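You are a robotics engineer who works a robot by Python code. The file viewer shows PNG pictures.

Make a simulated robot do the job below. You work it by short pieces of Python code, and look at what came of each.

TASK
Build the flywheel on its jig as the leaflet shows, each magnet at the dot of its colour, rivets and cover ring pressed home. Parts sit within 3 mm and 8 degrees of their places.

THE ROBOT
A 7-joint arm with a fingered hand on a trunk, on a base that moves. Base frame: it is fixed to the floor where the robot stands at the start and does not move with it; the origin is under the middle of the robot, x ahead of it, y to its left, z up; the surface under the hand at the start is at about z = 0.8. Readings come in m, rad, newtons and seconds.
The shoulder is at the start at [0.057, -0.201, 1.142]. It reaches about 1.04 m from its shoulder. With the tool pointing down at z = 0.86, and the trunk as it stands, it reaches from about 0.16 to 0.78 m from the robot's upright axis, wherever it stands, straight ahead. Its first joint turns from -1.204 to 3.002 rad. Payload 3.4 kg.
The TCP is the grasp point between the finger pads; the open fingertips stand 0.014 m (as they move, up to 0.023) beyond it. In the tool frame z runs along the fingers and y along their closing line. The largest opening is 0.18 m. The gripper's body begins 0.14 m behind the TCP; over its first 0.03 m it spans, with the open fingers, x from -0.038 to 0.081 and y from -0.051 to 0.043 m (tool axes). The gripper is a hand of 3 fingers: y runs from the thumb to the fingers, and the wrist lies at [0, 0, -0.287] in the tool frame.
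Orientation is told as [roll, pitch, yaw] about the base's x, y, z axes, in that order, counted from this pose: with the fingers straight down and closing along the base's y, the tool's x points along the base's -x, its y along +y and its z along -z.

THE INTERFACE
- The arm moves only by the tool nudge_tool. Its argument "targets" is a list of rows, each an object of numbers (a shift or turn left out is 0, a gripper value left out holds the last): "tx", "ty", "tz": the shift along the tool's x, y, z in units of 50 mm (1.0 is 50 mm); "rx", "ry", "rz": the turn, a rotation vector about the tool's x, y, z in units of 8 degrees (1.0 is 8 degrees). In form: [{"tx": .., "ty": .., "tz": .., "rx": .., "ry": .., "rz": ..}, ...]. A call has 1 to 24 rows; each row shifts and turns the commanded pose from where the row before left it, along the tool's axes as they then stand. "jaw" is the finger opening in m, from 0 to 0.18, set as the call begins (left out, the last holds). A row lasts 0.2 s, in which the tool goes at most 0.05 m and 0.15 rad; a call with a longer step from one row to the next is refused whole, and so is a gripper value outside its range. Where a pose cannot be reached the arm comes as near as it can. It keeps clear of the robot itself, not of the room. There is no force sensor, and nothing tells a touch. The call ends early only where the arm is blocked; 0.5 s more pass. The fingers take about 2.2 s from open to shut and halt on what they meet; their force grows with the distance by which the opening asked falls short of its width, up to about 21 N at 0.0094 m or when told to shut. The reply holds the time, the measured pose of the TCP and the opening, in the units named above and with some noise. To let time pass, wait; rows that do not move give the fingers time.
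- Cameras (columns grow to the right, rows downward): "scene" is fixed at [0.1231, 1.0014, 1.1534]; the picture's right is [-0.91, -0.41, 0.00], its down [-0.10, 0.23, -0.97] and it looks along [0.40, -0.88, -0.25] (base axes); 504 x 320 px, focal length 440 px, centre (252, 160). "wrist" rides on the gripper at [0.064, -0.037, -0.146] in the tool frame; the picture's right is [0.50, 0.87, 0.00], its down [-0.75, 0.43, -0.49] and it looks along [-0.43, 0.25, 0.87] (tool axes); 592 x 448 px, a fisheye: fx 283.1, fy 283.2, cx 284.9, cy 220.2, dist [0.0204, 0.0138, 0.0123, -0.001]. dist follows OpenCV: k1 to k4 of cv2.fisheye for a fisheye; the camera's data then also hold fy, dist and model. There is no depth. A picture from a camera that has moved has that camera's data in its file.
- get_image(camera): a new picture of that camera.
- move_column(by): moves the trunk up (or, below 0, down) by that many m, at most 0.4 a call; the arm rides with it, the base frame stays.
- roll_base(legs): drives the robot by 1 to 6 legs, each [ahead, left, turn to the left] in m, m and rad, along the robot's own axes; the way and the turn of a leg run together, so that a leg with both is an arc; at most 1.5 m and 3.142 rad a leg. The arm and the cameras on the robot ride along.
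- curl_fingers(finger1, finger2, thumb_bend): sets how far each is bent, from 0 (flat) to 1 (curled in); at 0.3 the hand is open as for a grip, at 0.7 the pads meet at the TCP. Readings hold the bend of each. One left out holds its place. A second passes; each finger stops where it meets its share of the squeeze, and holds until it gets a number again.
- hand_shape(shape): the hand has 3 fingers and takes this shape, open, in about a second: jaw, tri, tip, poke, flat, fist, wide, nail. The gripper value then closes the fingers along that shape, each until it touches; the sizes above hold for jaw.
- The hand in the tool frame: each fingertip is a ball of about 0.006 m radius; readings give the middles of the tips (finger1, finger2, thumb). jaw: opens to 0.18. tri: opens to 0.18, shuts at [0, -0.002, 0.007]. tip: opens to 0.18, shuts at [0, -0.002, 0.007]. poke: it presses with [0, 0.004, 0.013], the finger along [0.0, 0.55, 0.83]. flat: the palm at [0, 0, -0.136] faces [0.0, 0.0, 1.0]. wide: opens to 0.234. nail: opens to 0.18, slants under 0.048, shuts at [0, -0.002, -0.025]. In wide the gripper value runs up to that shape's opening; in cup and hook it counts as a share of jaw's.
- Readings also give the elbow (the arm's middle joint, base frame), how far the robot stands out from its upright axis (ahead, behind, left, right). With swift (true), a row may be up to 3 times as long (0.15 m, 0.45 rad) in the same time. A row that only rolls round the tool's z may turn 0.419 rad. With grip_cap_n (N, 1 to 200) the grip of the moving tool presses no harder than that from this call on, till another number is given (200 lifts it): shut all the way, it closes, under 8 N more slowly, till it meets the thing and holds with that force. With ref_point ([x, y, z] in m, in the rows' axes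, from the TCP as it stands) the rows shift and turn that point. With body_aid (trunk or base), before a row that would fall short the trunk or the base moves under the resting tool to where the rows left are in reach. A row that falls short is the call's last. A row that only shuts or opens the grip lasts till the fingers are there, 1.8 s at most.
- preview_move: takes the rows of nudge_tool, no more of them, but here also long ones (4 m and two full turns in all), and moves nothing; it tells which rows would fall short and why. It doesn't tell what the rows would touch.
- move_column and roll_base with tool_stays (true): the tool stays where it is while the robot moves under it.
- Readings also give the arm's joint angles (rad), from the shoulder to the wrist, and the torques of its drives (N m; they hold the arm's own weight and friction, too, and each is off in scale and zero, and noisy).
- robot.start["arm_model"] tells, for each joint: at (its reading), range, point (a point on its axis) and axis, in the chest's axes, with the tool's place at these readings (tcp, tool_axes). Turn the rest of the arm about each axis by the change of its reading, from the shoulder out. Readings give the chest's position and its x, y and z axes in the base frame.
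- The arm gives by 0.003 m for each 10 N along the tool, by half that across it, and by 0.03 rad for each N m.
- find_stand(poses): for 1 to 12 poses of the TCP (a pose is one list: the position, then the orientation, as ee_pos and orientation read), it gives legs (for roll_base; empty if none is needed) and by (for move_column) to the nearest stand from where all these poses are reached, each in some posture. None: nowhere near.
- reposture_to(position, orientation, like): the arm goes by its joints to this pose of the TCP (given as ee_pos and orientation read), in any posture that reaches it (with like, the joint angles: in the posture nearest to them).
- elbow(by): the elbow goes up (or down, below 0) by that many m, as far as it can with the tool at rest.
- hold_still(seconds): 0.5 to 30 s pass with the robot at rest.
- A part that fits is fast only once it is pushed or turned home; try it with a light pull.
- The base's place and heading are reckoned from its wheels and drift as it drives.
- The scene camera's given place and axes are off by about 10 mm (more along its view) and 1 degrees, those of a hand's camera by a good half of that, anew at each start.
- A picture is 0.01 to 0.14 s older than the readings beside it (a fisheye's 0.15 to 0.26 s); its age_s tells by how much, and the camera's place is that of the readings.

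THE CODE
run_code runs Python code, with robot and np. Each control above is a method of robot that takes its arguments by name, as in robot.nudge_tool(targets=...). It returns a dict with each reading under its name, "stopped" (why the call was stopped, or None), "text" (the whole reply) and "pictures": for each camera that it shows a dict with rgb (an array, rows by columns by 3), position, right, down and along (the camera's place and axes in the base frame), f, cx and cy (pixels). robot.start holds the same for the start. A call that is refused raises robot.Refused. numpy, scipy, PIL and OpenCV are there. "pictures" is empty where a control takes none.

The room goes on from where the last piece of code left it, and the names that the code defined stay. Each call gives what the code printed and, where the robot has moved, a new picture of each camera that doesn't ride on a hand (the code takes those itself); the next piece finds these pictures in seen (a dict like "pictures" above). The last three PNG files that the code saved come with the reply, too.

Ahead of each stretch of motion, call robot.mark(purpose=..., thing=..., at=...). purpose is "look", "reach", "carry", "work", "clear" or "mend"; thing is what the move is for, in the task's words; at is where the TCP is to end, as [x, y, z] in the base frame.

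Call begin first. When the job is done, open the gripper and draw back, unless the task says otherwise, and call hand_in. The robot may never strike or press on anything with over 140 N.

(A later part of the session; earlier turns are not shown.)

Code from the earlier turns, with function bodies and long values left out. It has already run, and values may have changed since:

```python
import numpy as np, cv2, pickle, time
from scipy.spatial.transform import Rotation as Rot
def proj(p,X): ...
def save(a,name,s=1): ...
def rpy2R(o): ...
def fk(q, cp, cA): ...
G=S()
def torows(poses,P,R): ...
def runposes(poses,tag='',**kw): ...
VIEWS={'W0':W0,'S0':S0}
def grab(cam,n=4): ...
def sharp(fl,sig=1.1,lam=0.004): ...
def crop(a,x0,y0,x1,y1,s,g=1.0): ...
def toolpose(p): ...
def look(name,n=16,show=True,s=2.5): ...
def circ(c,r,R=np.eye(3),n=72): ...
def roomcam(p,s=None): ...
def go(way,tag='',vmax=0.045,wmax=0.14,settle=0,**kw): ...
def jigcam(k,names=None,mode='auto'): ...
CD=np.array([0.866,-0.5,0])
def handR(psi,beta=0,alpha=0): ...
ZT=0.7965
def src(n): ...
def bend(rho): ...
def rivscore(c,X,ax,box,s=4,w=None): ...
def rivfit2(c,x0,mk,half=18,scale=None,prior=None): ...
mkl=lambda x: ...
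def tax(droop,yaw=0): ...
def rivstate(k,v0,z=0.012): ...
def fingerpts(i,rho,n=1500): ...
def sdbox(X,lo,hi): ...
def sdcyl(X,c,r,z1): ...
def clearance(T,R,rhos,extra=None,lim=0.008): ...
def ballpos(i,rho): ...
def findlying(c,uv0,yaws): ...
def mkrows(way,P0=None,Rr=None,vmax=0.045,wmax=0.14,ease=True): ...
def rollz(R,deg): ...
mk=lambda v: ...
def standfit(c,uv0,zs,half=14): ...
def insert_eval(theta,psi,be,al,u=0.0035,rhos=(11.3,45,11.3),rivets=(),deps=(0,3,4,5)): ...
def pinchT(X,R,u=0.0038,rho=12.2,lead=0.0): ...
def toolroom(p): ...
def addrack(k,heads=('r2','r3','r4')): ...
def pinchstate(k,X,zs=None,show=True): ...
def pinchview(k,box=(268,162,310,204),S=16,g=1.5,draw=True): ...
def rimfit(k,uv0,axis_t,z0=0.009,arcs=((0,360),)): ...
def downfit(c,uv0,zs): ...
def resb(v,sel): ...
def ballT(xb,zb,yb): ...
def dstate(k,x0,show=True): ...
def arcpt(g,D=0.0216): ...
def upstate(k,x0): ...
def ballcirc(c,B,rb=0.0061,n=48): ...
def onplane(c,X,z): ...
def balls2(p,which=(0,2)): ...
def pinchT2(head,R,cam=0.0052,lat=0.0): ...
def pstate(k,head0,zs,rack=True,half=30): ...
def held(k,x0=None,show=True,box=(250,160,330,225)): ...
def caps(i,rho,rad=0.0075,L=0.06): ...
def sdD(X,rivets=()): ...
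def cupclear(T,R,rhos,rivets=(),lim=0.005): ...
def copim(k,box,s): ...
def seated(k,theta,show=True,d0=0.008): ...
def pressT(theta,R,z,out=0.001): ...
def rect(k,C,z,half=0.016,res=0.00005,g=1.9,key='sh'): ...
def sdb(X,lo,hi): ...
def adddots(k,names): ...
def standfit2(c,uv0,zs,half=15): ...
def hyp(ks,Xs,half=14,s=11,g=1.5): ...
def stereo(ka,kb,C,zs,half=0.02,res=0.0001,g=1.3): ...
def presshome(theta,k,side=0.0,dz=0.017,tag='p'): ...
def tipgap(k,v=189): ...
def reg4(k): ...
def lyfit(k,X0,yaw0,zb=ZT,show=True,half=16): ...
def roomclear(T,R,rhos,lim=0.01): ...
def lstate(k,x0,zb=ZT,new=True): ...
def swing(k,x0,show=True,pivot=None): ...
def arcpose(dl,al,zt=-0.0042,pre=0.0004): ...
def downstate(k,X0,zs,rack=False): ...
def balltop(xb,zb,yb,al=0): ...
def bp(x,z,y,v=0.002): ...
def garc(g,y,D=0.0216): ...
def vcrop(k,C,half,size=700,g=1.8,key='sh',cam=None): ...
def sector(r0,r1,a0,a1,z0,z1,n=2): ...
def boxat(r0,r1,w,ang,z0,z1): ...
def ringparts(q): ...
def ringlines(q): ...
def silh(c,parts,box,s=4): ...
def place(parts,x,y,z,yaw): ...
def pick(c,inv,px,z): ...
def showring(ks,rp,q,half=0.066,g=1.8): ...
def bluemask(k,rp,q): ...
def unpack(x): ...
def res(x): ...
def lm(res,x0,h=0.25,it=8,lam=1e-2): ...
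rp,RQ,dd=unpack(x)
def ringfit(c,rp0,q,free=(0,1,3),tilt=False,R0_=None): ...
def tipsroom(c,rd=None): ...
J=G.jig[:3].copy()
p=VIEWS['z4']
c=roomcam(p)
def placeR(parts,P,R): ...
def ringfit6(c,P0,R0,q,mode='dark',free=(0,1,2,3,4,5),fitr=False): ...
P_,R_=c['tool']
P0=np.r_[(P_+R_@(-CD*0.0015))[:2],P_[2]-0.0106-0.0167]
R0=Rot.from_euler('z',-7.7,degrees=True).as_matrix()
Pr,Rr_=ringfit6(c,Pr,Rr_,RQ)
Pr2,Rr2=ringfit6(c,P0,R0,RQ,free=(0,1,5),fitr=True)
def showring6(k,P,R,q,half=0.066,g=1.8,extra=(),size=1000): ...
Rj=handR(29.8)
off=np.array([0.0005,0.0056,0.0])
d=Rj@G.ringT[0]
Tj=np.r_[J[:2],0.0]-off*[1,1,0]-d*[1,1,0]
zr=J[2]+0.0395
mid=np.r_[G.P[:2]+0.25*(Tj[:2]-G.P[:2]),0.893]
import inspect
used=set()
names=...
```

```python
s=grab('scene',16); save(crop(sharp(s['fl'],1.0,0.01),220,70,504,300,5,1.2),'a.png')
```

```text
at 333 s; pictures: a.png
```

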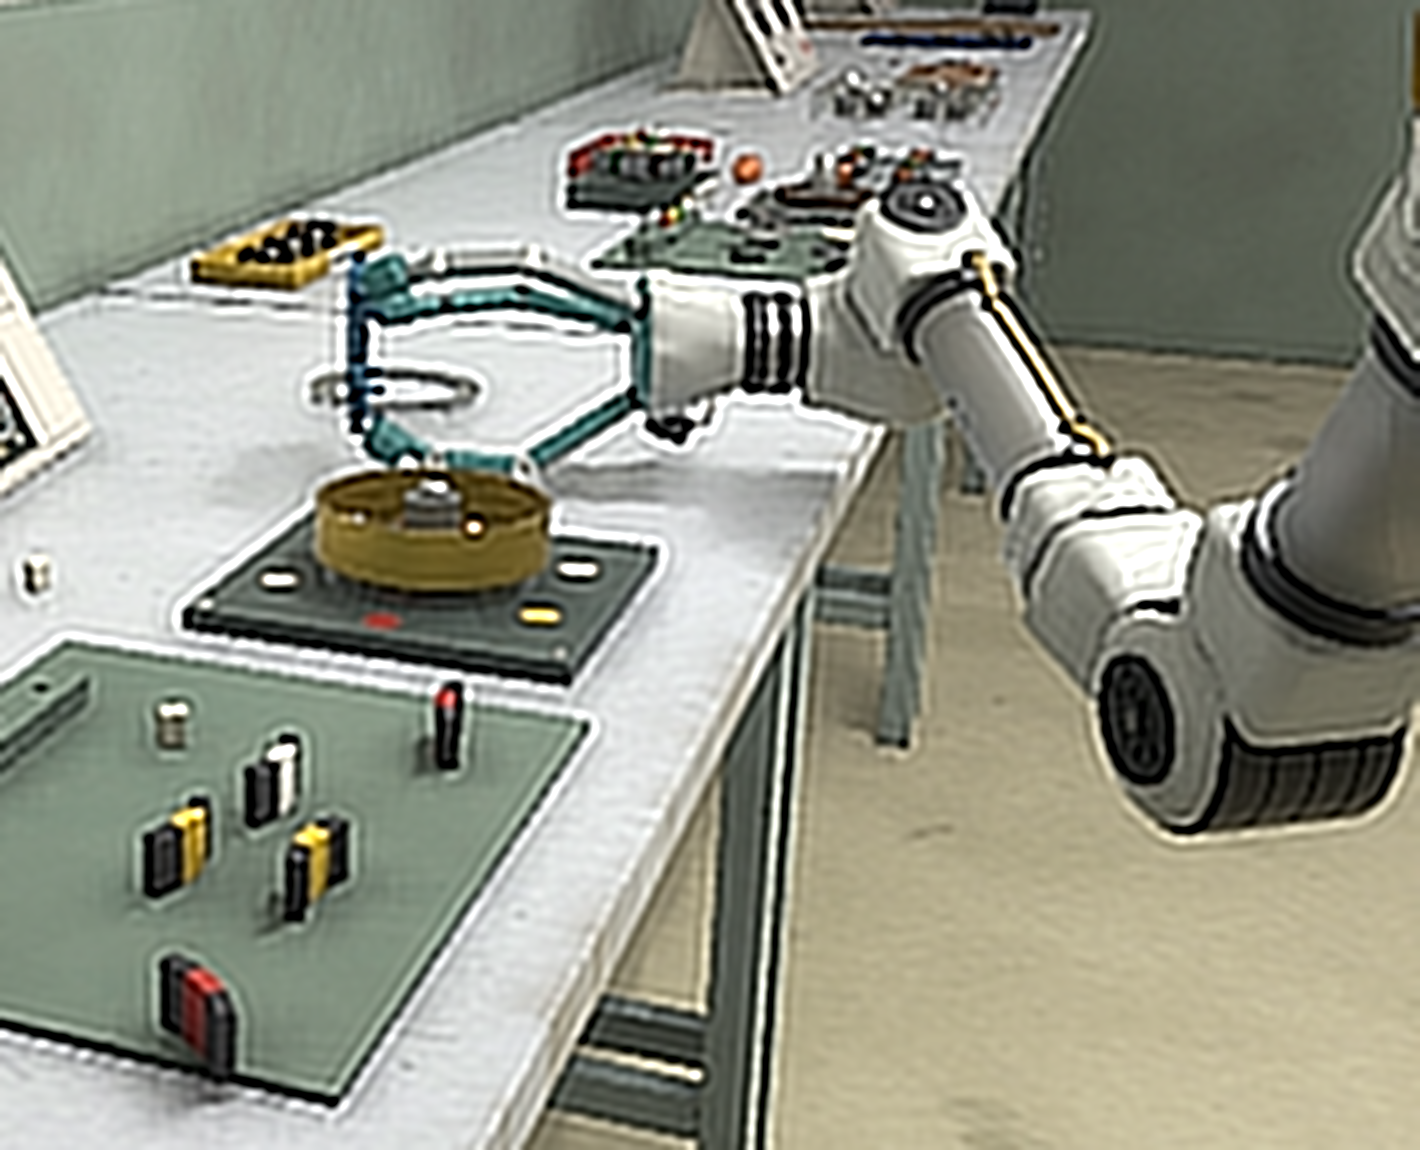

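```python
Rbad=R0.copy()
R0=np.diag([-1.,1,-1]); G.R0=R0.copy()
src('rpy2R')
CONST={k:np.array(globals()[k]).copy() for k in ['R0','CD','LAT','UP','ZBALL','CAMP0','CAMR0','ZT','ZB','ZM','ZC','ZF','RIM']}
def checkconst():
    for k,v in CONST.items(): assert np.allclose(globals()[k],v),'constant overwritten: '+k
rd=G.last; G.P=np.array(rd['ee_pos']); G.R=rpy2R(rd['orientation'])
Pc,Rc=toolpose(VIEWS['z5']); print(np.degrees(Rot.from_matrix(Rc@G.R.T).as_rotvec()),G.R.round(3))
# the commanded path
tag,Pst,Rst,_=G.log[-2]; print(tag,Pst)
hb=lambda a:Rot.from_euler('z',a,degrees=True).as_matrix()@Rbad
poses=mkrows([(mid,hb(24),0.03),(Tj+[0,0,0.895],hb(29.8),0.035)],P0=Pst,Rr=Rst)
offr=np.array([0.001,0.0055,0])
for i,(Pq,Rq) in enumerate(poses[:20]):
    low=[]
    for f in range(3):
        C,rad,_=caps(f,50.6,L=0.075); W=Pq+offr+C@Rq.T; j=np.argmin(W[:,2]-rad); low.append(round((W[j,2]-rad[j]-ZT)*1e3))
    W=Pq+offr+Rq@[0,0,-0.287]; cm=Pq+offr+Rq@[0.064,-0.037,-0.146]
    print(i+1,np.round(Pq,3),'tilt',round(np.degrees(np.arccos(-Rq[2,2]))),'finger low',low,'wrist',np.round(W,3),'cam',np.round(cm,3))
P1,R1,pts_=fk(np.array(rd['joint angles']),np.array(rd['chest position']),rd['chest axes']); print(np.round(pts_,3))
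```

```text
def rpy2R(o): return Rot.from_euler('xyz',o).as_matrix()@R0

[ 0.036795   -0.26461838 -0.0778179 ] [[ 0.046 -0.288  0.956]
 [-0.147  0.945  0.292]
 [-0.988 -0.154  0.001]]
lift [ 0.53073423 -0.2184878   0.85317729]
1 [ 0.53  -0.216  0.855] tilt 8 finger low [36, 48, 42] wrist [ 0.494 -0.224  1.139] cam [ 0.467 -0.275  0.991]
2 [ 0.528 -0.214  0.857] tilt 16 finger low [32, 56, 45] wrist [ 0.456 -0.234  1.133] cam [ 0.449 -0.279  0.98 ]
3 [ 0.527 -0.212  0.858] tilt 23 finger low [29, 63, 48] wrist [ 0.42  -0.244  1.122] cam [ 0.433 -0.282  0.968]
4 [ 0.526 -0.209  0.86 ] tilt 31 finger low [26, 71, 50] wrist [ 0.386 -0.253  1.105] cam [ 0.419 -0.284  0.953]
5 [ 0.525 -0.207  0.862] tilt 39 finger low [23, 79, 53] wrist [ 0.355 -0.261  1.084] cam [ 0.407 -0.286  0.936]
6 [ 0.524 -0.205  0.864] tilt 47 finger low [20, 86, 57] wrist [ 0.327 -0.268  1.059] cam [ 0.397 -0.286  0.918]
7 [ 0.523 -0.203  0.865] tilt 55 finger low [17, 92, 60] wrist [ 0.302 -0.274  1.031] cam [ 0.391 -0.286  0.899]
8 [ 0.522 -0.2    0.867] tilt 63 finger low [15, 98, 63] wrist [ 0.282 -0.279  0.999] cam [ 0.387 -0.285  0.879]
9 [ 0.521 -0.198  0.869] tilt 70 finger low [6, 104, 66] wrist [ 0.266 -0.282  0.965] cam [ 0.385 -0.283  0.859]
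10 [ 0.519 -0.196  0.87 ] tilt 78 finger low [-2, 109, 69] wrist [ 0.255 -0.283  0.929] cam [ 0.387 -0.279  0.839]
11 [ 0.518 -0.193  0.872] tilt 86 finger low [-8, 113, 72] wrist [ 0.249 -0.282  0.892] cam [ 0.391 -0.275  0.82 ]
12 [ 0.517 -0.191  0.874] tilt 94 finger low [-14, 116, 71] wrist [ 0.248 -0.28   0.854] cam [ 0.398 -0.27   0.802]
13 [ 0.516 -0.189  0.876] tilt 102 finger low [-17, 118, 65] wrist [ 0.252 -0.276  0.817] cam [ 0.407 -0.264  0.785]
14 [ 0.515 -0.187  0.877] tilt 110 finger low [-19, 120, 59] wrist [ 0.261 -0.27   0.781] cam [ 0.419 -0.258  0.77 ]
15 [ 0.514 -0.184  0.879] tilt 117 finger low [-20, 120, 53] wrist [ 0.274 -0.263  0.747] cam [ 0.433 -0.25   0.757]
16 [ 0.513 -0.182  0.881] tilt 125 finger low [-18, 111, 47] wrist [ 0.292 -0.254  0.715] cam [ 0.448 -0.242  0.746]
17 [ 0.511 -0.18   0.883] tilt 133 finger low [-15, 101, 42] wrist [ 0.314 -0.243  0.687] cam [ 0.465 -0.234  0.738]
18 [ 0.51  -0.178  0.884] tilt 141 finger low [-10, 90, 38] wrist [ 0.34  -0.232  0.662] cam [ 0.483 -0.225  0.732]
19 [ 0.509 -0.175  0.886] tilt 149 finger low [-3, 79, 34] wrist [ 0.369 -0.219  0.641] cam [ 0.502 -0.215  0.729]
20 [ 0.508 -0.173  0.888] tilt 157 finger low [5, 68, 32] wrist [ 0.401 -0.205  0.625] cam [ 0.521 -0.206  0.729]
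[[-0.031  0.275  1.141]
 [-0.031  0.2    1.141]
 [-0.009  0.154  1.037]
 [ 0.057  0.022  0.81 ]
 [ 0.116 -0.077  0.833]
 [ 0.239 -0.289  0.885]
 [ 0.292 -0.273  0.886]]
at 333 s; pictures: none, as the robot has not moved
```

```python
def go(way,tag='',vmax=0.045,wmax=0.14,settle=0,maxtilt=35,**kw):
    checkconst(); poses=mkrows(way,vmax=vmax,wmax=wmax)
    worst=max(np.degrees(np.arccos(np.clip(-R[2,2],-1,1))) for P,R in poses); assert worst<=maxtilt,f'tilt {worst}'
    assert min(P[2] for P,R in poses)>0.795
    poses+= [poses[-1]]*settle
    return runposes(poses,tag,**kw)
Rj=handR(29.8); print(Rj.round(3))
rv_=Rot.from_matrix(G.R.T@Rj).as_rotvec(); print(np.degrees(np.linalg.norm(rv_)))
Rhalf=G.R@Rot.from_rotvec(rv_*0.5).as_matrix()
wayb=[(G.P+[0,0,0.03],G.R@Rot.from_rotvec(rv_*0.06).as_matrix(),0.015),(np.array([0.51,-0.19,0.935]),Rhalf,0.03),(np.array([0.47,-0.10,0.92]),Rj,0.03)]
poses=mkrows(wayb)
r=robot.preview_move(targets=torows(poses,G.P,G.R)); print(r['text'])
for i,(Pq,Rq) in enumerate(poses):
    low=[]
    for f in range(3):
        C,rad,_=caps(f,50.6,L=0.075); W=Pq+offr+C@Rq.T; j=np.argmin(W[:,2]-rad); low.append(round((W[j,2]-rad[j]-ZT)*1e3))
    W=Pq+offr+Rq@[0,0,-0.287]; cm=Pq+offr+Rq@[0.064,-0.037,-0.146]
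    print(i+1,np.round(Pq,3),'tilt',round(np.degrees(np.arccos(-Rq[2,2]))),'finger low',low,'wrist',np.round(W,3),'cam',np.round(cm,3))
```

```text
[[-0.868 -0.497  0.   ]
 [-0.497  0.868  0.   ]
 [ 0.     0.    -1.   ]]
90.10577927998912
every row is in reach
fingertips at the last pose, as now bent (base frame): [[0.418, -0.097, 0.917], [0.495, -0.055, 0.928], [0.494, -0.142, 0.921]]
1 [ 0.517 -0.207  0.897] tilt 87 finger low [11, 134, 102] wrist [ 0.244 -0.285  0.91 ] cam [ 0.39  -0.289  0.846]
2 [ 0.517 -0.207  0.912] tilt 85 finger low [29, 148, 117] wrist [ 0.245 -0.285  0.938] cam [ 0.388 -0.29   0.868]
3 [ 0.516 -0.203  0.916] tilt 77 finger low [42, 150, 120] wrist [ 0.25  -0.281  0.982] cam [ 0.382 -0.289  0.894]
4 [ 0.514 -0.2    0.921] tilt 69 finger low [57, 152, 123] wrist [ 0.26  -0.275  1.025] cam [ 0.38  -0.287  0.921]
5 [ 0.513 -0.197  0.926] tilt 61 finger low [71, 153, 126] wrist [ 0.275 -0.268  1.065] cam [ 0.38  -0.284  0.947]
6 [ 0.511 -0.193  0.93 ] tilt 53 finger low [80, 153, 129] wrist [ 0.295 -0.258  1.103] cam [ 0.384 -0.279  0.973]
7 [ 0.51  -0.19   0.935] tilt 45 finger low [90, 153, 132] wrist [ 0.318 -0.248  1.138] cam [ 0.39  -0.274  0.998]
8 [ 0.503 -0.175  0.933] tilt 38 finger low [93, 146, 128] wrist [ 0.338 -0.224  1.16 ] cam [ 0.392 -0.257  1.014]
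9 [ 0.497 -0.16   0.93 ] tilt 30 finger low [95, 138, 123] wrist [ 0.361 -0.2    1.179] cam [ 0.397 -0.238  1.028]
10 [ 0.49  -0.145  0.928] tilt 23 finger low [97, 130, 119] wrist [ 0.387 -0.174  1.193] cam [ 0.404 -0.219  1.041]
11 [ 0.483 -0.13   0.925] tilt 15 finger low [100, 122, 115] wrist [ 0.414 -0.148  1.202] cam [ 0.413 -0.2    1.051]
12 [ 0.477 -0.115  0.923] tilt 8 finger low [103, 115, 111] wrist [ 0.442 -0.122  1.207] cam [ 0.423 -0.179  1.06 ]
13 [ 0.47 -0.1   0.92] tilt 0 finger low [107, 107, 107] wrist [ 0.471 -0.095  1.207] cam [ 0.434 -0.158  1.066]
at 333 s; pictures: scene
```

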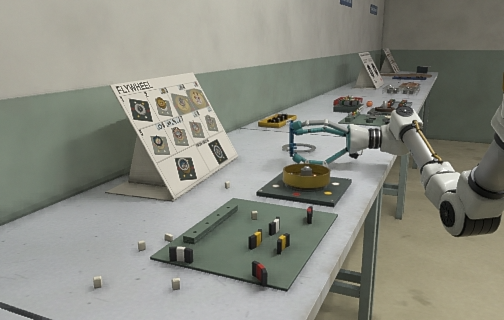

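```python
r=robot.preview_move(targets=[dict(tx=0)]); print(r['text']); print([k for k in r])
print(np.round(G.P+np.array(rd['fingertips'])@G.R.T,3))
import re
def tipsprev(rows):
    t=robot.preview_move(targets=rows)['text']; m=re.search(r'base frame\): (\[\[.*?\]\])',t); return np.array(eval(m.group(1)))
A0=tipsprev([dict(tx=0)])
for ax in('tx','ty','tz'):
    print(ax,((tipsprev([{ax:-4.0 if ax!='ty' else 4.0}])-A0).mean(0)/0.2).round(3))
print(G.R.T.round(3))
```

```text
every row is in reach
fingertips at the last pose, as now bent (base frame): [[0.525, -0.179, 0.842], [0.513, -0.174, 0.929], [0.539, -0.249, 0.894]]
['stopped', 'text', 'every row is in reach', 'fingertips at the last pose, as now bent (base frame)', 'pictures']
[[ 0.519 -0.186  0.835]
 [ 0.515 -0.175  0.921]
 [ 0.538 -0.253  0.889]]
tx [-0.145  0.075  0.99 ]
ty [-0.27   0.958 -0.11 ]
tz [-0.952 -0.282 -0.115]
[[ 0.046 -0.147 -0.988]
 [-0.288  0.945 -0.154]
 [ 0.956  0.292  0.001]]
at 333 s; pictures: scene
```

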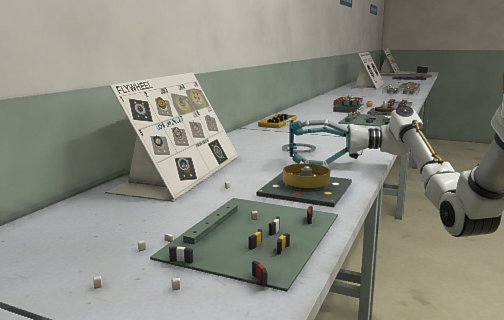

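```python
def synccmd(n=14,amp=0.12,seed=0):
    rng=np.random.default_rng(seed); Tt=np.array(G.last['fingertips']); X=[];Y=[]
    for i in range(n):
        t=rng.normal(size=3); t*=amp/np.linalg.norm(t); tw=G.R@t
        if tw[2]<0: t=G.R.T@(tw*[1,1,-1])
        rr=robot.preview_move(targets=[dict(tx=t[0]/0.05,ty=t[1]/0.05,tz=t[2]/0.05)])
        if 'every row is in reach' not in rr['text']: continue
        A=np.array(eval(re.search(r'base frame\): (\[\[.*?\]\])',rr['text']).group(1))); X+=list(Tt+t); Y+=list(A)
    X=np.array(X);Y=np.array(Y); rot,_=Rot.align_vectors(Y-Y.mean(0),X-X.mean(0)); Rm=rot.as_matrix(); Pm=Y.mean(0)-Rm@X.mean(0)
    print('sync n',len(X)//3,'res',np.abs(X@Rm.T+Pm-Y).max().round(4),'dP',np.round((Pm-G.P)*1e3,1),'dR',np.round(np.degrees(Rot.from_matrix(Rm@G.R.T).as_rotvec()),2)); return Pm,Rm
G.P,G.R=synccmd()
rv_=Rot.from_matrix(G.R.T@Rj).as_rotvec(); print(np.degrees(np.linalg.norm(rv_)))
Rs=lambda s:G.R@Rot.from_rotvec(rv_*s).as_matrix()
wayb=[(G.P+[-0.003,-0.002,0.012],Rs(0.075),0.015),(G.P+[-0.005,-0.002,0.03],Rs(0.15),0.02),(np.array([0.51,-0.19,0.935]),Rs(0.55),0.03)]
poses=mkrows(wayb); ok=True
for i,(Pq,Rq) in enumerate(poses):
    low=[]
    for f in range(3):
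        C,rad,_=caps(f,50.6,L=0.075); W=Pq+offr+C@Rq.T; j=np.argmin(W[:,2]-rad); low.append(round((W[j,2]-rad[j]-ZT)*1e3))
    W=Pq+offr+Rq@[0,0,-0.287]; cm=Pq+offr+Rq@[0.064,-0.037,-0.146]
    print(i+1,np.round(Pq,3),'tilt',round(np.degrees(np.arccos(-Rq[2,2]))),'finger low',low,'wrist',np.round(W,3),'cam',np.round(cm,3)); ok&=min(low)>5 and W[2]>0.885
t=robot.preview_move(targets=torows(poses,G.P,G.R))['text']; print(t,ok)
if ok and 'every row is in reach' in t:
    robot.mark(purpose='mend',thing='blue ring',at=[0.51,-0.19,0.935])
    r=go(wayb,'lift off',maxtilt=100); print(r['text'])
```

```text
sync n 13 res 0.0012 dP [1.7 3.4 6.1] dR [ 3.89 -5.69 -0.26]
96.76718881472851
1 [ 0.516 -0.205  0.9  ] tilt 89 finger low [13, 139, 104] wrist [ 0.242 -0.284  0.903] cam [ 0.389 -0.285  0.842]
2 [ 0.514 -0.205  0.918] tilt 82 finger low [38, 155, 121] wrist [ 0.243 -0.284  0.957] cam [ 0.382 -0.288  0.88 ]
3 [ 0.513 -0.202  0.921] tilt 74 finger low [51, 155, 124] wrist [ 0.25  -0.28   0.998] cam [ 0.379 -0.287  0.904]
4 [ 0.512 -0.199  0.925] tilt 67 finger low [64, 155, 125] wrist [ 0.262 -0.275  1.038] cam [ 0.378 -0.285  0.929]
5 [ 0.511 -0.196  0.928] tilt 59 finger low [75, 155, 127] wrist [ 0.279 -0.267  1.076] cam [ 0.38  -0.283  0.954]
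6 [ 0.511 -0.193  0.932] tilt 51 finger low [83, 154, 129] wrist [ 0.299 -0.258  1.111] cam [ 0.384 -0.279  0.978]
7 [ 0.51  -0.19   0.935] tilt 43 finger low [92, 153, 131] wrist [ 0.324 -0.248  1.143] cam [ 0.391 -0.274  1.001]
every row is in reach
fingertips at the last pose, as now bent (base frame): [[0.476, -0.181, 0.897], [0.532, -0.149, 0.958], [0.536, -0.233, 0.935]] True
lift off t=335.2 pos=[ 0.5095 -0.1902  0.936 ] err_mm=[-0.5 -0.2  1. ] rpy=[ -8.1 -43.   30.8] rerr=[ 0.21 -0.09  0.1 ] w=0.0875 stop=None
   q [0.377, 0.904, 0.508, 1.772, 1.206, -1.648, -2.093] tips [[0.0435, 0.0266, 0.0077], [-0.0443, 0.0242, 0.0069], [0.0005, -0.0506, 0.0071]] bend [0.5, 0.5, 0.51]
clock: 335.2
ee_pos: [0.5095, -0.1902, 0.936]
orientation: [-0.142, -0.751, 0.537]
gripper_width: 0.0875
shape: jaw
bend: [0.5, 0.5, 0.51]
fingertips: [[0.0435, 0.0266, 0.0077], [-0.0443, 0.0242, 0.0069], [0.0005, -0.0506, 0.0071]]
joint angles: [0.377, 0.904, 0.508, 1.772, 1.206, -1.648, -2.093]
joint torques: [5.86, 12.22, 8.58, 6.65, -0.06, 0.58, 0.1]
elbow: [0.0552, -0.1043, 0.9323]
joints allow a turn about the tool's z of: [5.236, -0.873]
trunk travel left (down, up): [-0.251, 0.291]
robot x, y, heading: [-0.0802, 0.4073, 0.002]
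stands out: [0.63, 0.284, 0.27, 0.714]
chest position: [-0.045, 0.398, 1.1453]
chest axes: [[0.9922, 0.0015, -0.1243], [-0.0008, 1.0, 0.0063], [0.1243, -0.0061, 0.9922]]
at 335 s; pictures: scene
```

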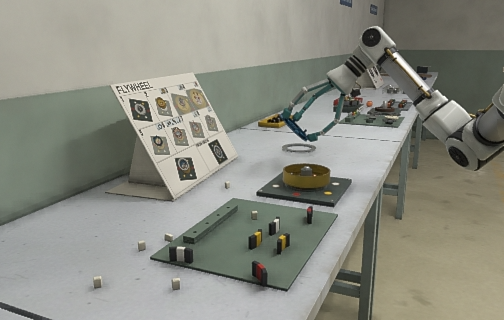

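```python
wayb=[(np.array([0.465,-0.09,0.925]),Rj,0.03),(Tj+[0,0,0.902],Rj,0.03)]
t=robot.preview_move(targets=torows(mkrows(wayb),G.P,G.R))['text']; print(t)
assert 'every row is in reach' in t
robot.mark(purpose='carry',thing='blue ring',at=(Tj+[0,0,0.866]).tolist())
r=go(wayb,'carry',maxtilt=45,settle=4); print(r['text'])
p=look('z6',n=16,show=True,s=2.2)
```

```text
every row is in reach
fingertips at the last pose, as now bent (base frame): [[0.376, -0.008, 0.896], [0.453, 0.035, 0.896], [0.452, -0.052, 0.896]]
carry t=338.0 pos=[ 0.4269 -0.0099  0.9021] err_mm=[ 0.4 -0.5  0.1] rpy=[ 0.4 -0.2 29.8] rerr=[ 0.43  0.05 -0.01] w=0.0877 stop=None
   q [1.148, 1.264, -0.791, 2.053, 1.546, -1.866, -1.368] tips [[0.0431, 0.0261, 0.0066], [-0.0443, 0.0242, 0.0069], [0.0005, -0.0506, 0.0071]] bend [0.5, 0.5, 0.51]
clock: 338.0
ee_pos: [0.4269, -0.0099, 0.9021]
orientation: [0.007, -0.003, 0.52]
gripper_width: 0.0877
shape: jaw
bend: [0.5, 0.5, 0.51]
fingertips: [[0.0431, 0.0261, 0.0066], [-0.0443, 0.0242, 0.0069], [0.0005, -0.0506, 0.0071]]
joint angles: [1.148, 1.264, -0.791, 2.053, 1.546, -1.866, -1.368]
joint torques: [7.92, 4.6, 13.12, 1.27, -0.56, 0.09, 0.13]
elbow: [0.1035, -0.156, 1.0882]
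joints allow a turn about the tool's z of: [4.363, -1.571]
trunk travel left (down, up): [-0.251, 0.291]
robot x, y, heading: [-0.0802, 0.4073, 0.002]
stands out: [0.561, 0.283, 0.27, 0.648]
chest position: [-0.0437, 0.3994, 1.1424]
chest axes: [[0.9921, 0.0016, -0.1257], [-0.0009, 1.0, 0.0057], [0.1257, -0.0056, 0.992]]
z6 cam-tool [ 0.4254 -0.0086  0.9007] minus cmd [-1.17  0.74 -1.25] [ 0.47  0.12 -0.03]
at 338 s; pictures: scene, z6.png
```

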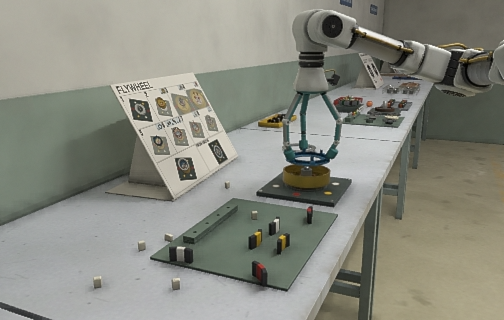

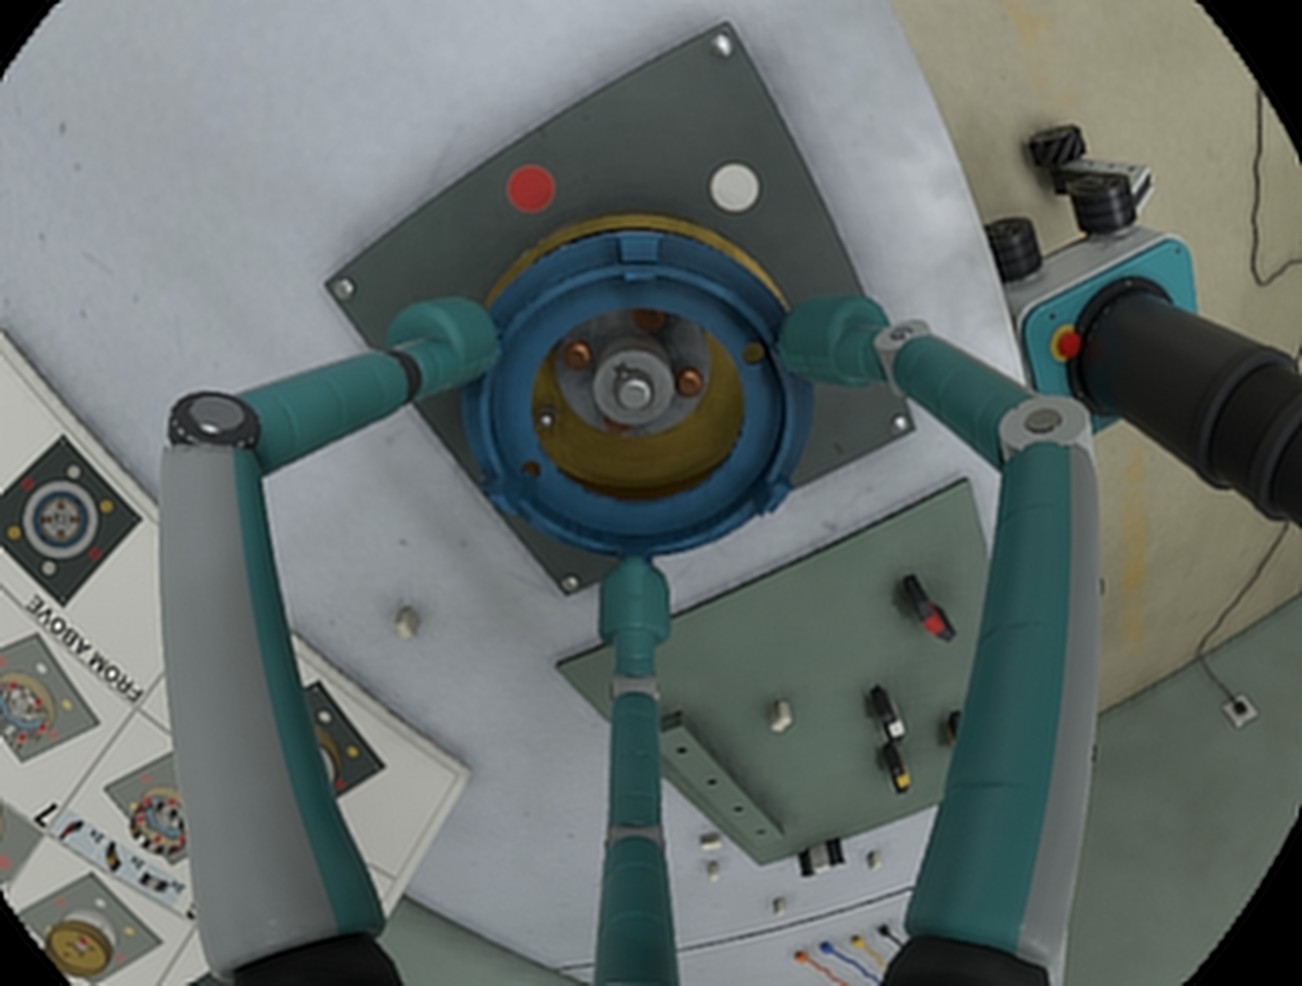

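```python
print({k:np.round(v,4).tolist() for k,v in G.pts.items()})
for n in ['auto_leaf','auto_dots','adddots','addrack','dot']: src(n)
G.sd[3]=G.sd[2].copy(); G.stand=3; VIEWS['z6']['stand']=3
c=jigcam('z6')
```

```text
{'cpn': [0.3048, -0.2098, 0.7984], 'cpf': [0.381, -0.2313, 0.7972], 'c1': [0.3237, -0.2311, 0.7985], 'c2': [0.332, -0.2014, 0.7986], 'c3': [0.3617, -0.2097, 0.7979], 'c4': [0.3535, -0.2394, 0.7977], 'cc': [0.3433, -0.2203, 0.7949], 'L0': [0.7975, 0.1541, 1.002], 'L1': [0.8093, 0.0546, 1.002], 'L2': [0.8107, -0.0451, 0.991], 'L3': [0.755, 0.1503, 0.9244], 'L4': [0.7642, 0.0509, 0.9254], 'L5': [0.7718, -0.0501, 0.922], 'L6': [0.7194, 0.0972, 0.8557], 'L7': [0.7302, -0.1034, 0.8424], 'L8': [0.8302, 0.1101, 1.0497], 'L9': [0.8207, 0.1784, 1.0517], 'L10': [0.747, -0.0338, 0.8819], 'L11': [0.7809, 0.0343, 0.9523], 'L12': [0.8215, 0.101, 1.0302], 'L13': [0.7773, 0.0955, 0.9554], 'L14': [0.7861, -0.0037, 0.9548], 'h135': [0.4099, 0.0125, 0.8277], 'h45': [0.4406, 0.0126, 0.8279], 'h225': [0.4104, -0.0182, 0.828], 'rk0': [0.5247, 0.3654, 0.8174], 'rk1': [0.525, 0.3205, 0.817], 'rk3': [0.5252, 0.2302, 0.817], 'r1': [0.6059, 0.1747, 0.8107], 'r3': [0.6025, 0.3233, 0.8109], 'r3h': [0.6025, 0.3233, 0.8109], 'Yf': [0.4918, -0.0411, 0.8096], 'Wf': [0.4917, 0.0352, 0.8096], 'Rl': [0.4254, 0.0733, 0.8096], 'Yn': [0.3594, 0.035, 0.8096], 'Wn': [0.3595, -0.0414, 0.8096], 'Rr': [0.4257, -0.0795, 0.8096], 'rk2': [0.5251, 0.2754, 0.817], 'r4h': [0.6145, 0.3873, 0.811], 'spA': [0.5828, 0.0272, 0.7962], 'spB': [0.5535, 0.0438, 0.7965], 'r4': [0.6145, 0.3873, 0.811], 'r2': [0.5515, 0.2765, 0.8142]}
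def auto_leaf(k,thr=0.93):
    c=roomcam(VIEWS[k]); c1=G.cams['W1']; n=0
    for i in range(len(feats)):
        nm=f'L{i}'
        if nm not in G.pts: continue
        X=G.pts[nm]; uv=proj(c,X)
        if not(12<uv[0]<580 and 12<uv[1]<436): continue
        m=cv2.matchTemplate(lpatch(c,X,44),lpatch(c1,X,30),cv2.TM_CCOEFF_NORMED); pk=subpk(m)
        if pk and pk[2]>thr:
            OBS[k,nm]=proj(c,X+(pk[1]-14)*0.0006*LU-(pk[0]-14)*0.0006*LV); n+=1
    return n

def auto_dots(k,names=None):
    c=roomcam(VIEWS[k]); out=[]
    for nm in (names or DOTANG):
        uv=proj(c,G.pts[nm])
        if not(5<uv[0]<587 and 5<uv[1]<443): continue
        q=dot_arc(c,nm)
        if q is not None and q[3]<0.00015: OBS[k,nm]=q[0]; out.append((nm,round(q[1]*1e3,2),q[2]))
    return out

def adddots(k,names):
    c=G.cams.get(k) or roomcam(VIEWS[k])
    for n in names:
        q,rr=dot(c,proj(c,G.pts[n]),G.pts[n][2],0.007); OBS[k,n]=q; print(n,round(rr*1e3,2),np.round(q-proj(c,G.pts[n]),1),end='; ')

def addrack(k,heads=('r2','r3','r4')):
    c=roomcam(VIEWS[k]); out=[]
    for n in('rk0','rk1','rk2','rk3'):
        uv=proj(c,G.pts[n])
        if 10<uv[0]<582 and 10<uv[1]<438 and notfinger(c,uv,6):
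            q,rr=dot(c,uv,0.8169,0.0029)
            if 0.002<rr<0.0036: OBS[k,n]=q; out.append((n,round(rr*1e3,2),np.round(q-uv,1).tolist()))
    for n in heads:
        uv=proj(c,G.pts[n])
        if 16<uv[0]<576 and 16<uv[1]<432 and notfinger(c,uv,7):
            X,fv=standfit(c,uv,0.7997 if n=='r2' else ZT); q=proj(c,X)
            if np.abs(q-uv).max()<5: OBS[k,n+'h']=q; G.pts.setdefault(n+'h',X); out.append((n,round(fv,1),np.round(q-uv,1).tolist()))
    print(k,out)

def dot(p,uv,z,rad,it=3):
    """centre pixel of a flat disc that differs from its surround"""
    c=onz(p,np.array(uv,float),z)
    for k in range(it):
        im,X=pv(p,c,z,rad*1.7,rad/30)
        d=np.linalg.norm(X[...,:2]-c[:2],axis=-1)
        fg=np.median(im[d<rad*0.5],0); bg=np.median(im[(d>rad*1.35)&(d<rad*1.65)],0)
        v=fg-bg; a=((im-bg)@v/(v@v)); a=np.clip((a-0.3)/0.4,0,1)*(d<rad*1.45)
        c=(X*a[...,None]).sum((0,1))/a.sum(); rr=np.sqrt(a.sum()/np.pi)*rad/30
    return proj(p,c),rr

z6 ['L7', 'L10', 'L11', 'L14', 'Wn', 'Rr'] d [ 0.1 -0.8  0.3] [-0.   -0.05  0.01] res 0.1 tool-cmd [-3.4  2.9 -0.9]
at 338 s; pictures: none, as the robot has not moved
```

```python
def ringfitB(c,Pi,Ri,q,free=(0,1,2,3,4,5),fitr=False):
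    Pp=ringparts(q); uv=proj(c,np.vstack(placeR(Pp,Pi,Ri))); box=np.r_[np.maximum(np.floor(uv.min(0))-6,0),np.minimum(np.ceil(uv.max(0))+6,[592,448])].astype(int)
    a=c['fl'][box[1]:box[3],box[0]:box[2]]; m0=silh(c,placeR(Pp,Pi,Ri),box)
    teal=(a[...,1]>a[...,2]*0.93)&(a[...,1]>a[...,0]*1.45); w=1-cv2.dilate(teal.astype(np.uint8),np.ones((5,5),np.uint8))
    bl=(a[...,2]-a[...,0]); k5=np.ones((5,5),np.uint8)
    wb=((cv2.dilate((m0>0.02).astype(np.uint8),np.ones((3,3),np.uint8))==0)&(w>0)).astype(np.float32); wf=((cv2.erode((m0>0.98).astype(np.uint8),np.ones((3,3),np.uint8))>0)&(w>0)).astype(np.float32)
    g=lambda x,ww,s:cv2.GaussianBlur(x*ww,(0,0),s)/(cv2.GaussianBlur(ww,(0,0),s)+1e-9)
    B=g(bl,wb,1.5); F=g(bl,wf,1.5); t=np.clip((bl-B)/np.maximum(F-B,5),0,1)
    band=(cv2.dilate((m0>0.02).astype(np.uint8),k5)>0)&~(cv2.erode((m0>0.98).astype(np.uint8),k5)>0); w=w*band*np.clip((F-B)/40,0,1)
    def mk(x):
        v=np.zeros(6); v[list(free)]=x[:len(free)]; return Pi+v[:3]*1e-3,Rot.from_rotvec(np.radians(v[3:])).as_matrix()@Ri
    def res(x):
        qq=dict(q)
        if fitr: qq['ro']+=x[-2]; qq['ri']+=x[-1]
        return ((silh(c,placeR(ringparts(qq),*mk(x)),box)-t)*w).ravel()
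    x,fv=lm(res,np.zeros(len(free)+2*fitr),it=7); print('x',np.round(x,2),'fit',round(fv,1)); return mk(x)
for k in('z4','z6'):
    c=G.cams[k]; P_,R_=c['tool']; Pi=P_+R_@G.ringT[0]; Ri=R_@G.ringT[1]
    Pa,Ra=ringfitB(c,Pi,Ri,RQ,free=(0,1,5)); Pb,Rb=ringfitB(c,Pi,Ri,RQ)
    print(k,np.round((Pa-J)*1e3,1),Rot.from_matrix(Ra).as_euler('xyz',degrees=True).round(2),'|',np.round((Pb-J)*1e3,1),Rot.from_matrix(Rb).as_euler('xyz',degrees=True).round(2))
PIN=[J+[s*0.0396*np.cos(np.radians(0.3)),s*0.0396*np.sin(np.radians(0.3)),0.024] for s in(1,-1)]
showring6('z6',Pa,Ra,RQ,half=0.075,extra=[circ(J+[0,0,0.0395],0.055),circ(J+[0,0,0.0395],0.0585),circ(PIN[0],0.0022),circ(PIN[0]-[0,0,0.009],0.0022),circ(J+[0,0,0.0413],0.0139)],size=1200,g=2.2)
```

```text
x [-0.03  0.    0.  ] fit 69.9
x [-0.09 -0.07  0.48 -0.83  0.7   0.14] fit 63.1
z4 [ 106.2 -207.5   17.7] [ 0.    0.   -7.33] | [ 106.2 -207.6   18.2] [-0.91  0.59 -7.2 ]
x [ 0.48  0.35 -0.13] fit 84.6
x [ 0.54  0.33  0.16 -0.66  0.69  0.1 ] fit 76.6
z6 [-1.7 -1.3 64.2] [ 0.67  0.09 -0.01] | [-1.6 -1.3 64.4] [0.01 0.78 0.21]
at 338 s; pictures: a.png
```

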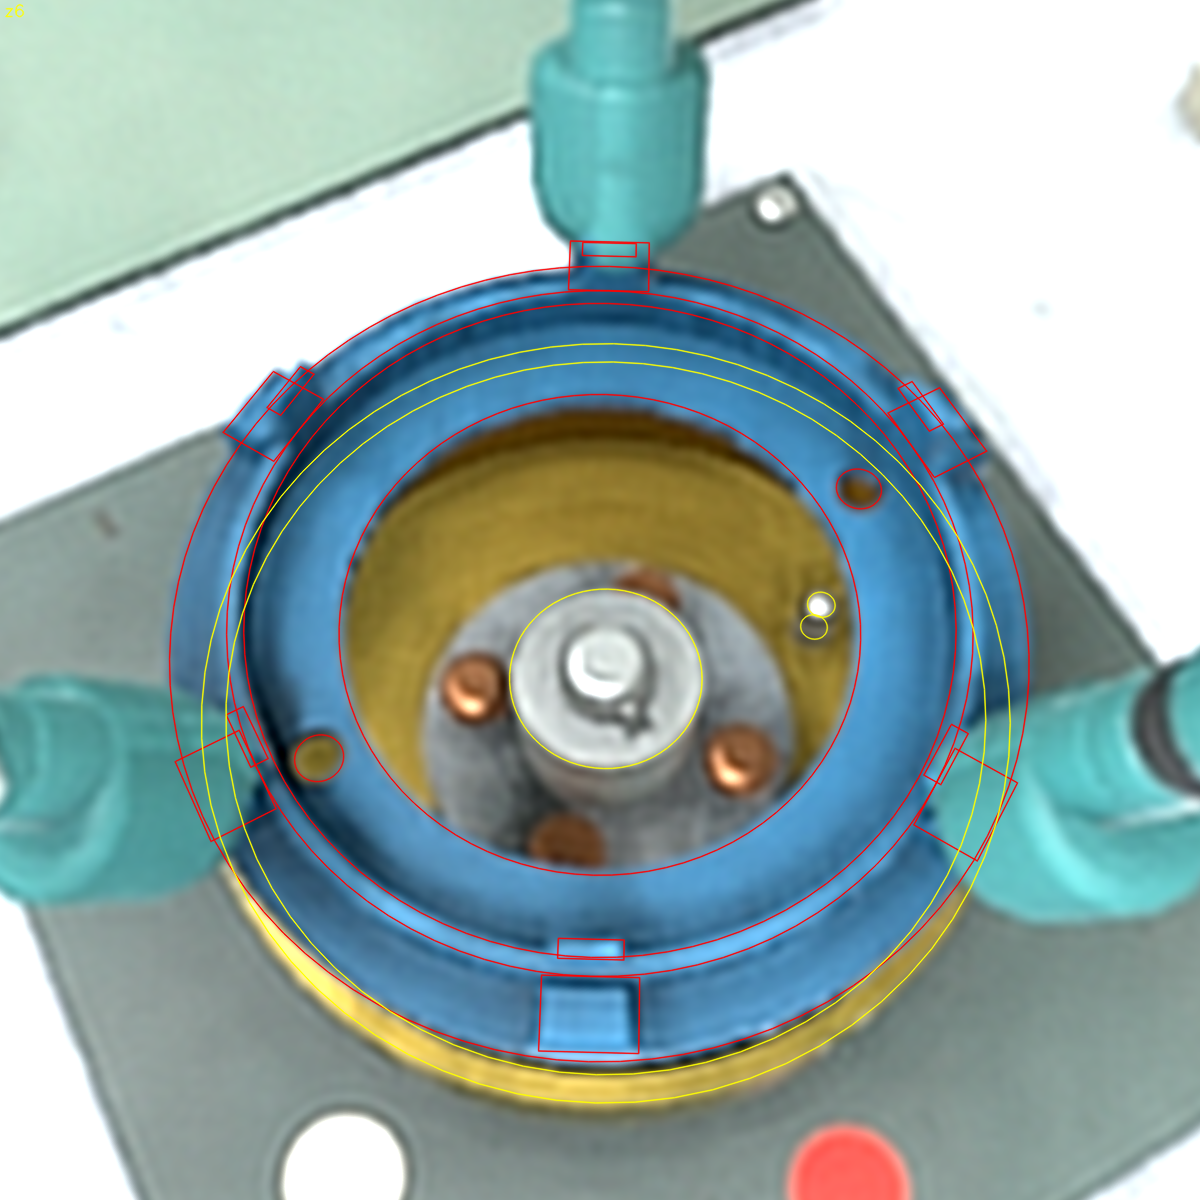

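```python
c=G.cams['z6']; P_,R_=c['tool']; G.ringT=(R_.T@(Pa-P_),R_.T@Ra)
T=G.P+[0.0017,0.0013,-(0.0642-0.0418)]
Rj=Rot.from_euler('xyz',[-0.3,-0.3,0.2],degrees=True).as_matrix()@G.R
r=go([(T,Rj,0.008)],'down',settle=4)
def ringcheck(k,half=0.075):
    p=look(k,n=20,show=False); c=jigcam(k); P_,R_=c['tool']; Pi=P_+R_@G.ringT[0]; Ri=R_@G.ringT[1]
    Pa,Ra=ringfitB(c,Pi,Ri,RQ,free=(0,1,5)); print('pred',np.round((Pi-J)*1e3,1),'fit',np.round((Pa-J)*1e3,1),Rot.from_matrix(Ra).as_euler('xyz',degrees=True).round(2))
    showring6(k,Pa,Ra,RQ,half=half,extra=[circ(J+[0,0,0.0395],0.055),circ(J+[0,0,0.0395],0.0585),circ(PIN[0],0.0022),circ(PIN[1],0.0022),circ(J+[0,0,0.0413],0.0139)],size=1200,g=2.2)
    im,f,inv=vcrop(k,Pa+[0,0,0.008],half,size=1200,g=2.2); save(im,'b.png')
    return Pa,Ra
Pa,Ra=ringcheck('z7')
```

```text
down t=339.5 pos=[ 0.4281 -0.009   0.879 ] err_mm=[-0.1 -0.9 -0.6] rpy=[ 0.  -0.1 29.7] rerr=[ 0.36  0.2  -0.26] w=0.0877 stop=None
   q [1.108, 1.264, -0.81, 2.058, 1.504, -1.82, -1.372] tips [[0.0431, 0.0261, 0.0066], [-0.0443, 0.0242, 0.0069], [0.0005, -0.0506, 0.0071]] bend [0.5, 0.5, 0.51]
z7 cam-tool [ 0.4283 -0.0082  0.878 ] minus cmd [ 0.09 -0.13 -1.57] [ 0.26  0.18 -0.18]
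z7 ['L4', 'L10', 'L11', 'Wn', 'Rr'] d [-0.9 -0.2  0.4] [ 0.02 -0.01 -0.06] res 0.13 tool-cmd [-3.1  2.6 -1.1]
x [-0.07  0.12 -0.49] fit 78.7
pred [ 0.4 -0.5 41.6] fit [ 0.4 -0.4 41.6] [ 0.18 -0.11 -0.53]
at 340 s; pictures: scene, a.png, b.png
```

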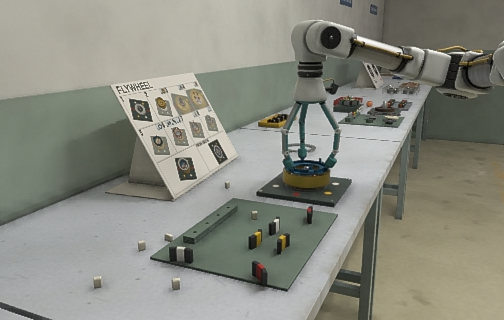

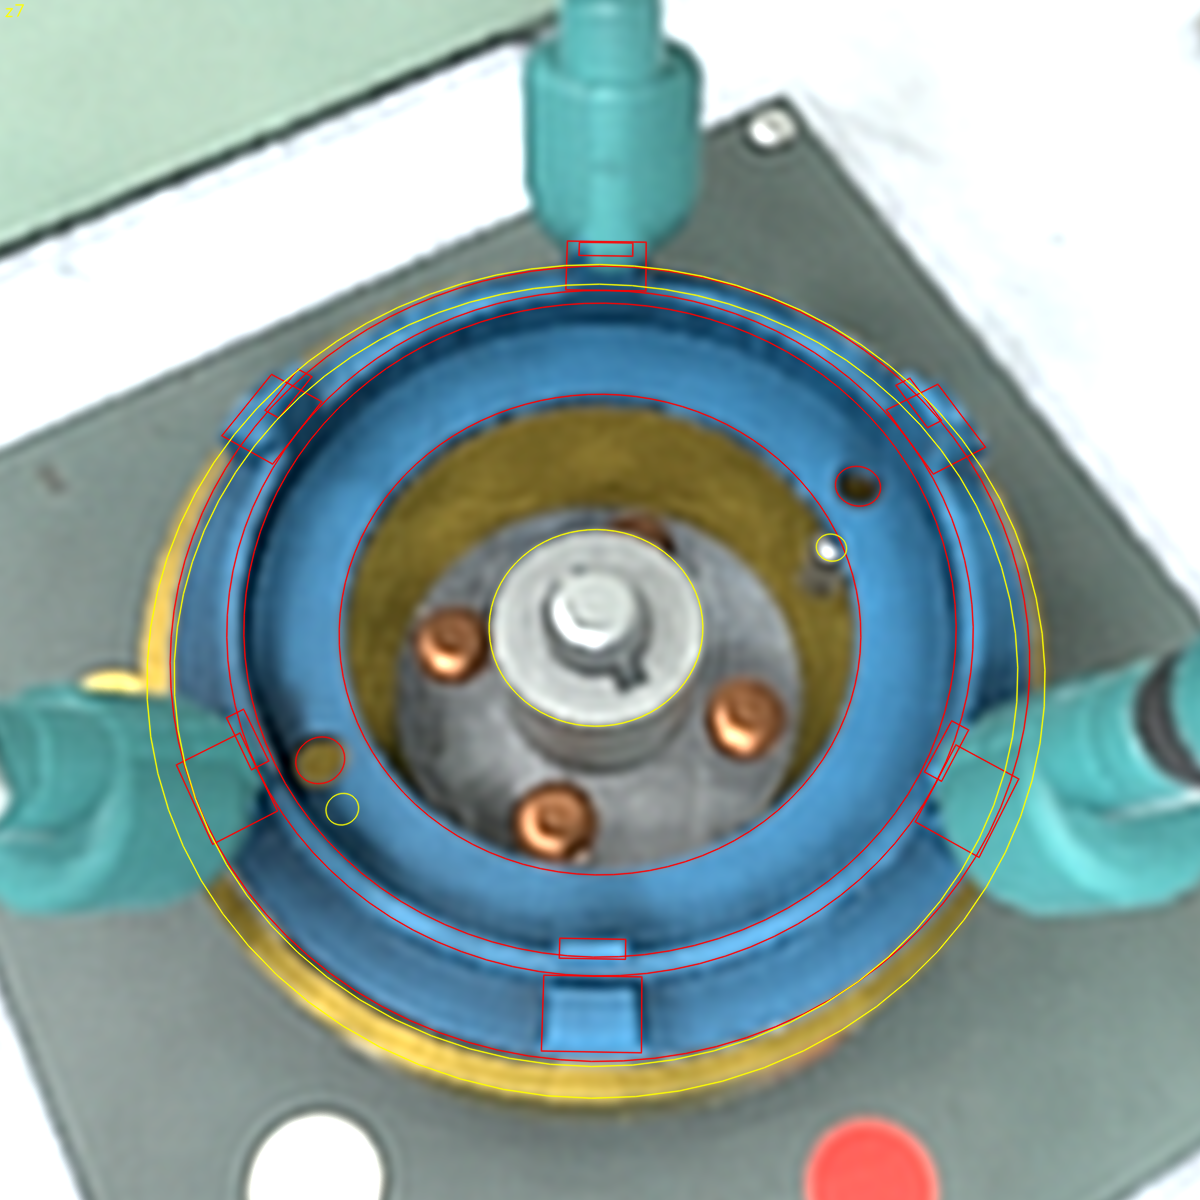

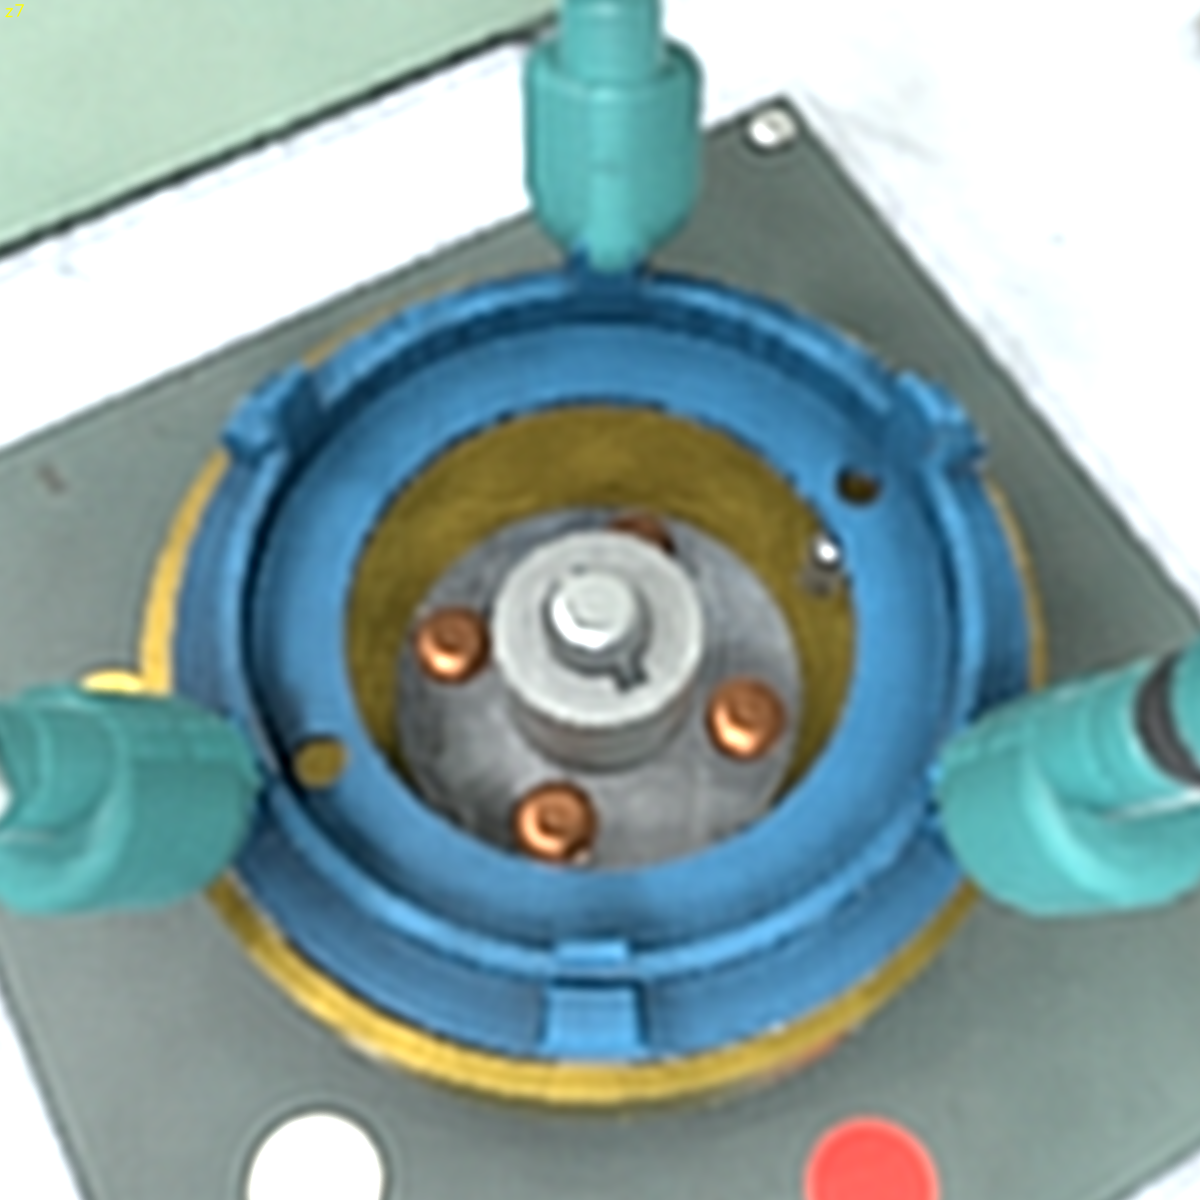

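```python
T=G.P+[-0.0007,0.0006,-0.0012]
Rj=Rot.from_euler('z',0.5,degrees=True).as_matrix()@G.R
r=go([(T,Rj)],'trim',settle=3)
Pa,Ra=ringcheck('z8')
```

```text
trim t=340.4 pos=[ 0.4267 -0.0061  0.8783] err_mm=[-0.8  1.4 -0.1] rpy=[ 0.1 -0.1 30.3] rerr=[ 0.4   0.23 -0.19] w=0.0877 stop=None
   q [1.107, 1.265, -0.81, 2.059, 1.506, -1.819, -1.379] tips [[0.0431, 0.0261, 0.0066], [-0.0443, 0.0242, 0.0069], [0.0005, -0.0506, 0.0071]] bend [0.5, 0.5, 0.51]
z8 cam-tool [ 0.4264 -0.0071  0.8782] minus cmd [-1.16  0.33 -0.17] [ 0.43  0.33 -0.36]
z8 ['L4', 'L10', 'L11', 'L13', 'Wn', 'Rr'] d [ 0.3 -0.9 -0.2] [-0.03 -0.07  0.13] res 0.11 tool-cmd [-3.1  2.3 -0.3]
x [ 0.01  0.07 -0.26] fit 82.7
pred [-0.3 -0.1 41.2] fit [-0.3 -0.  41.2] [ 0.3  -0.02  0.22]
at 340 s; pictures: scene, a.png, b.png
```

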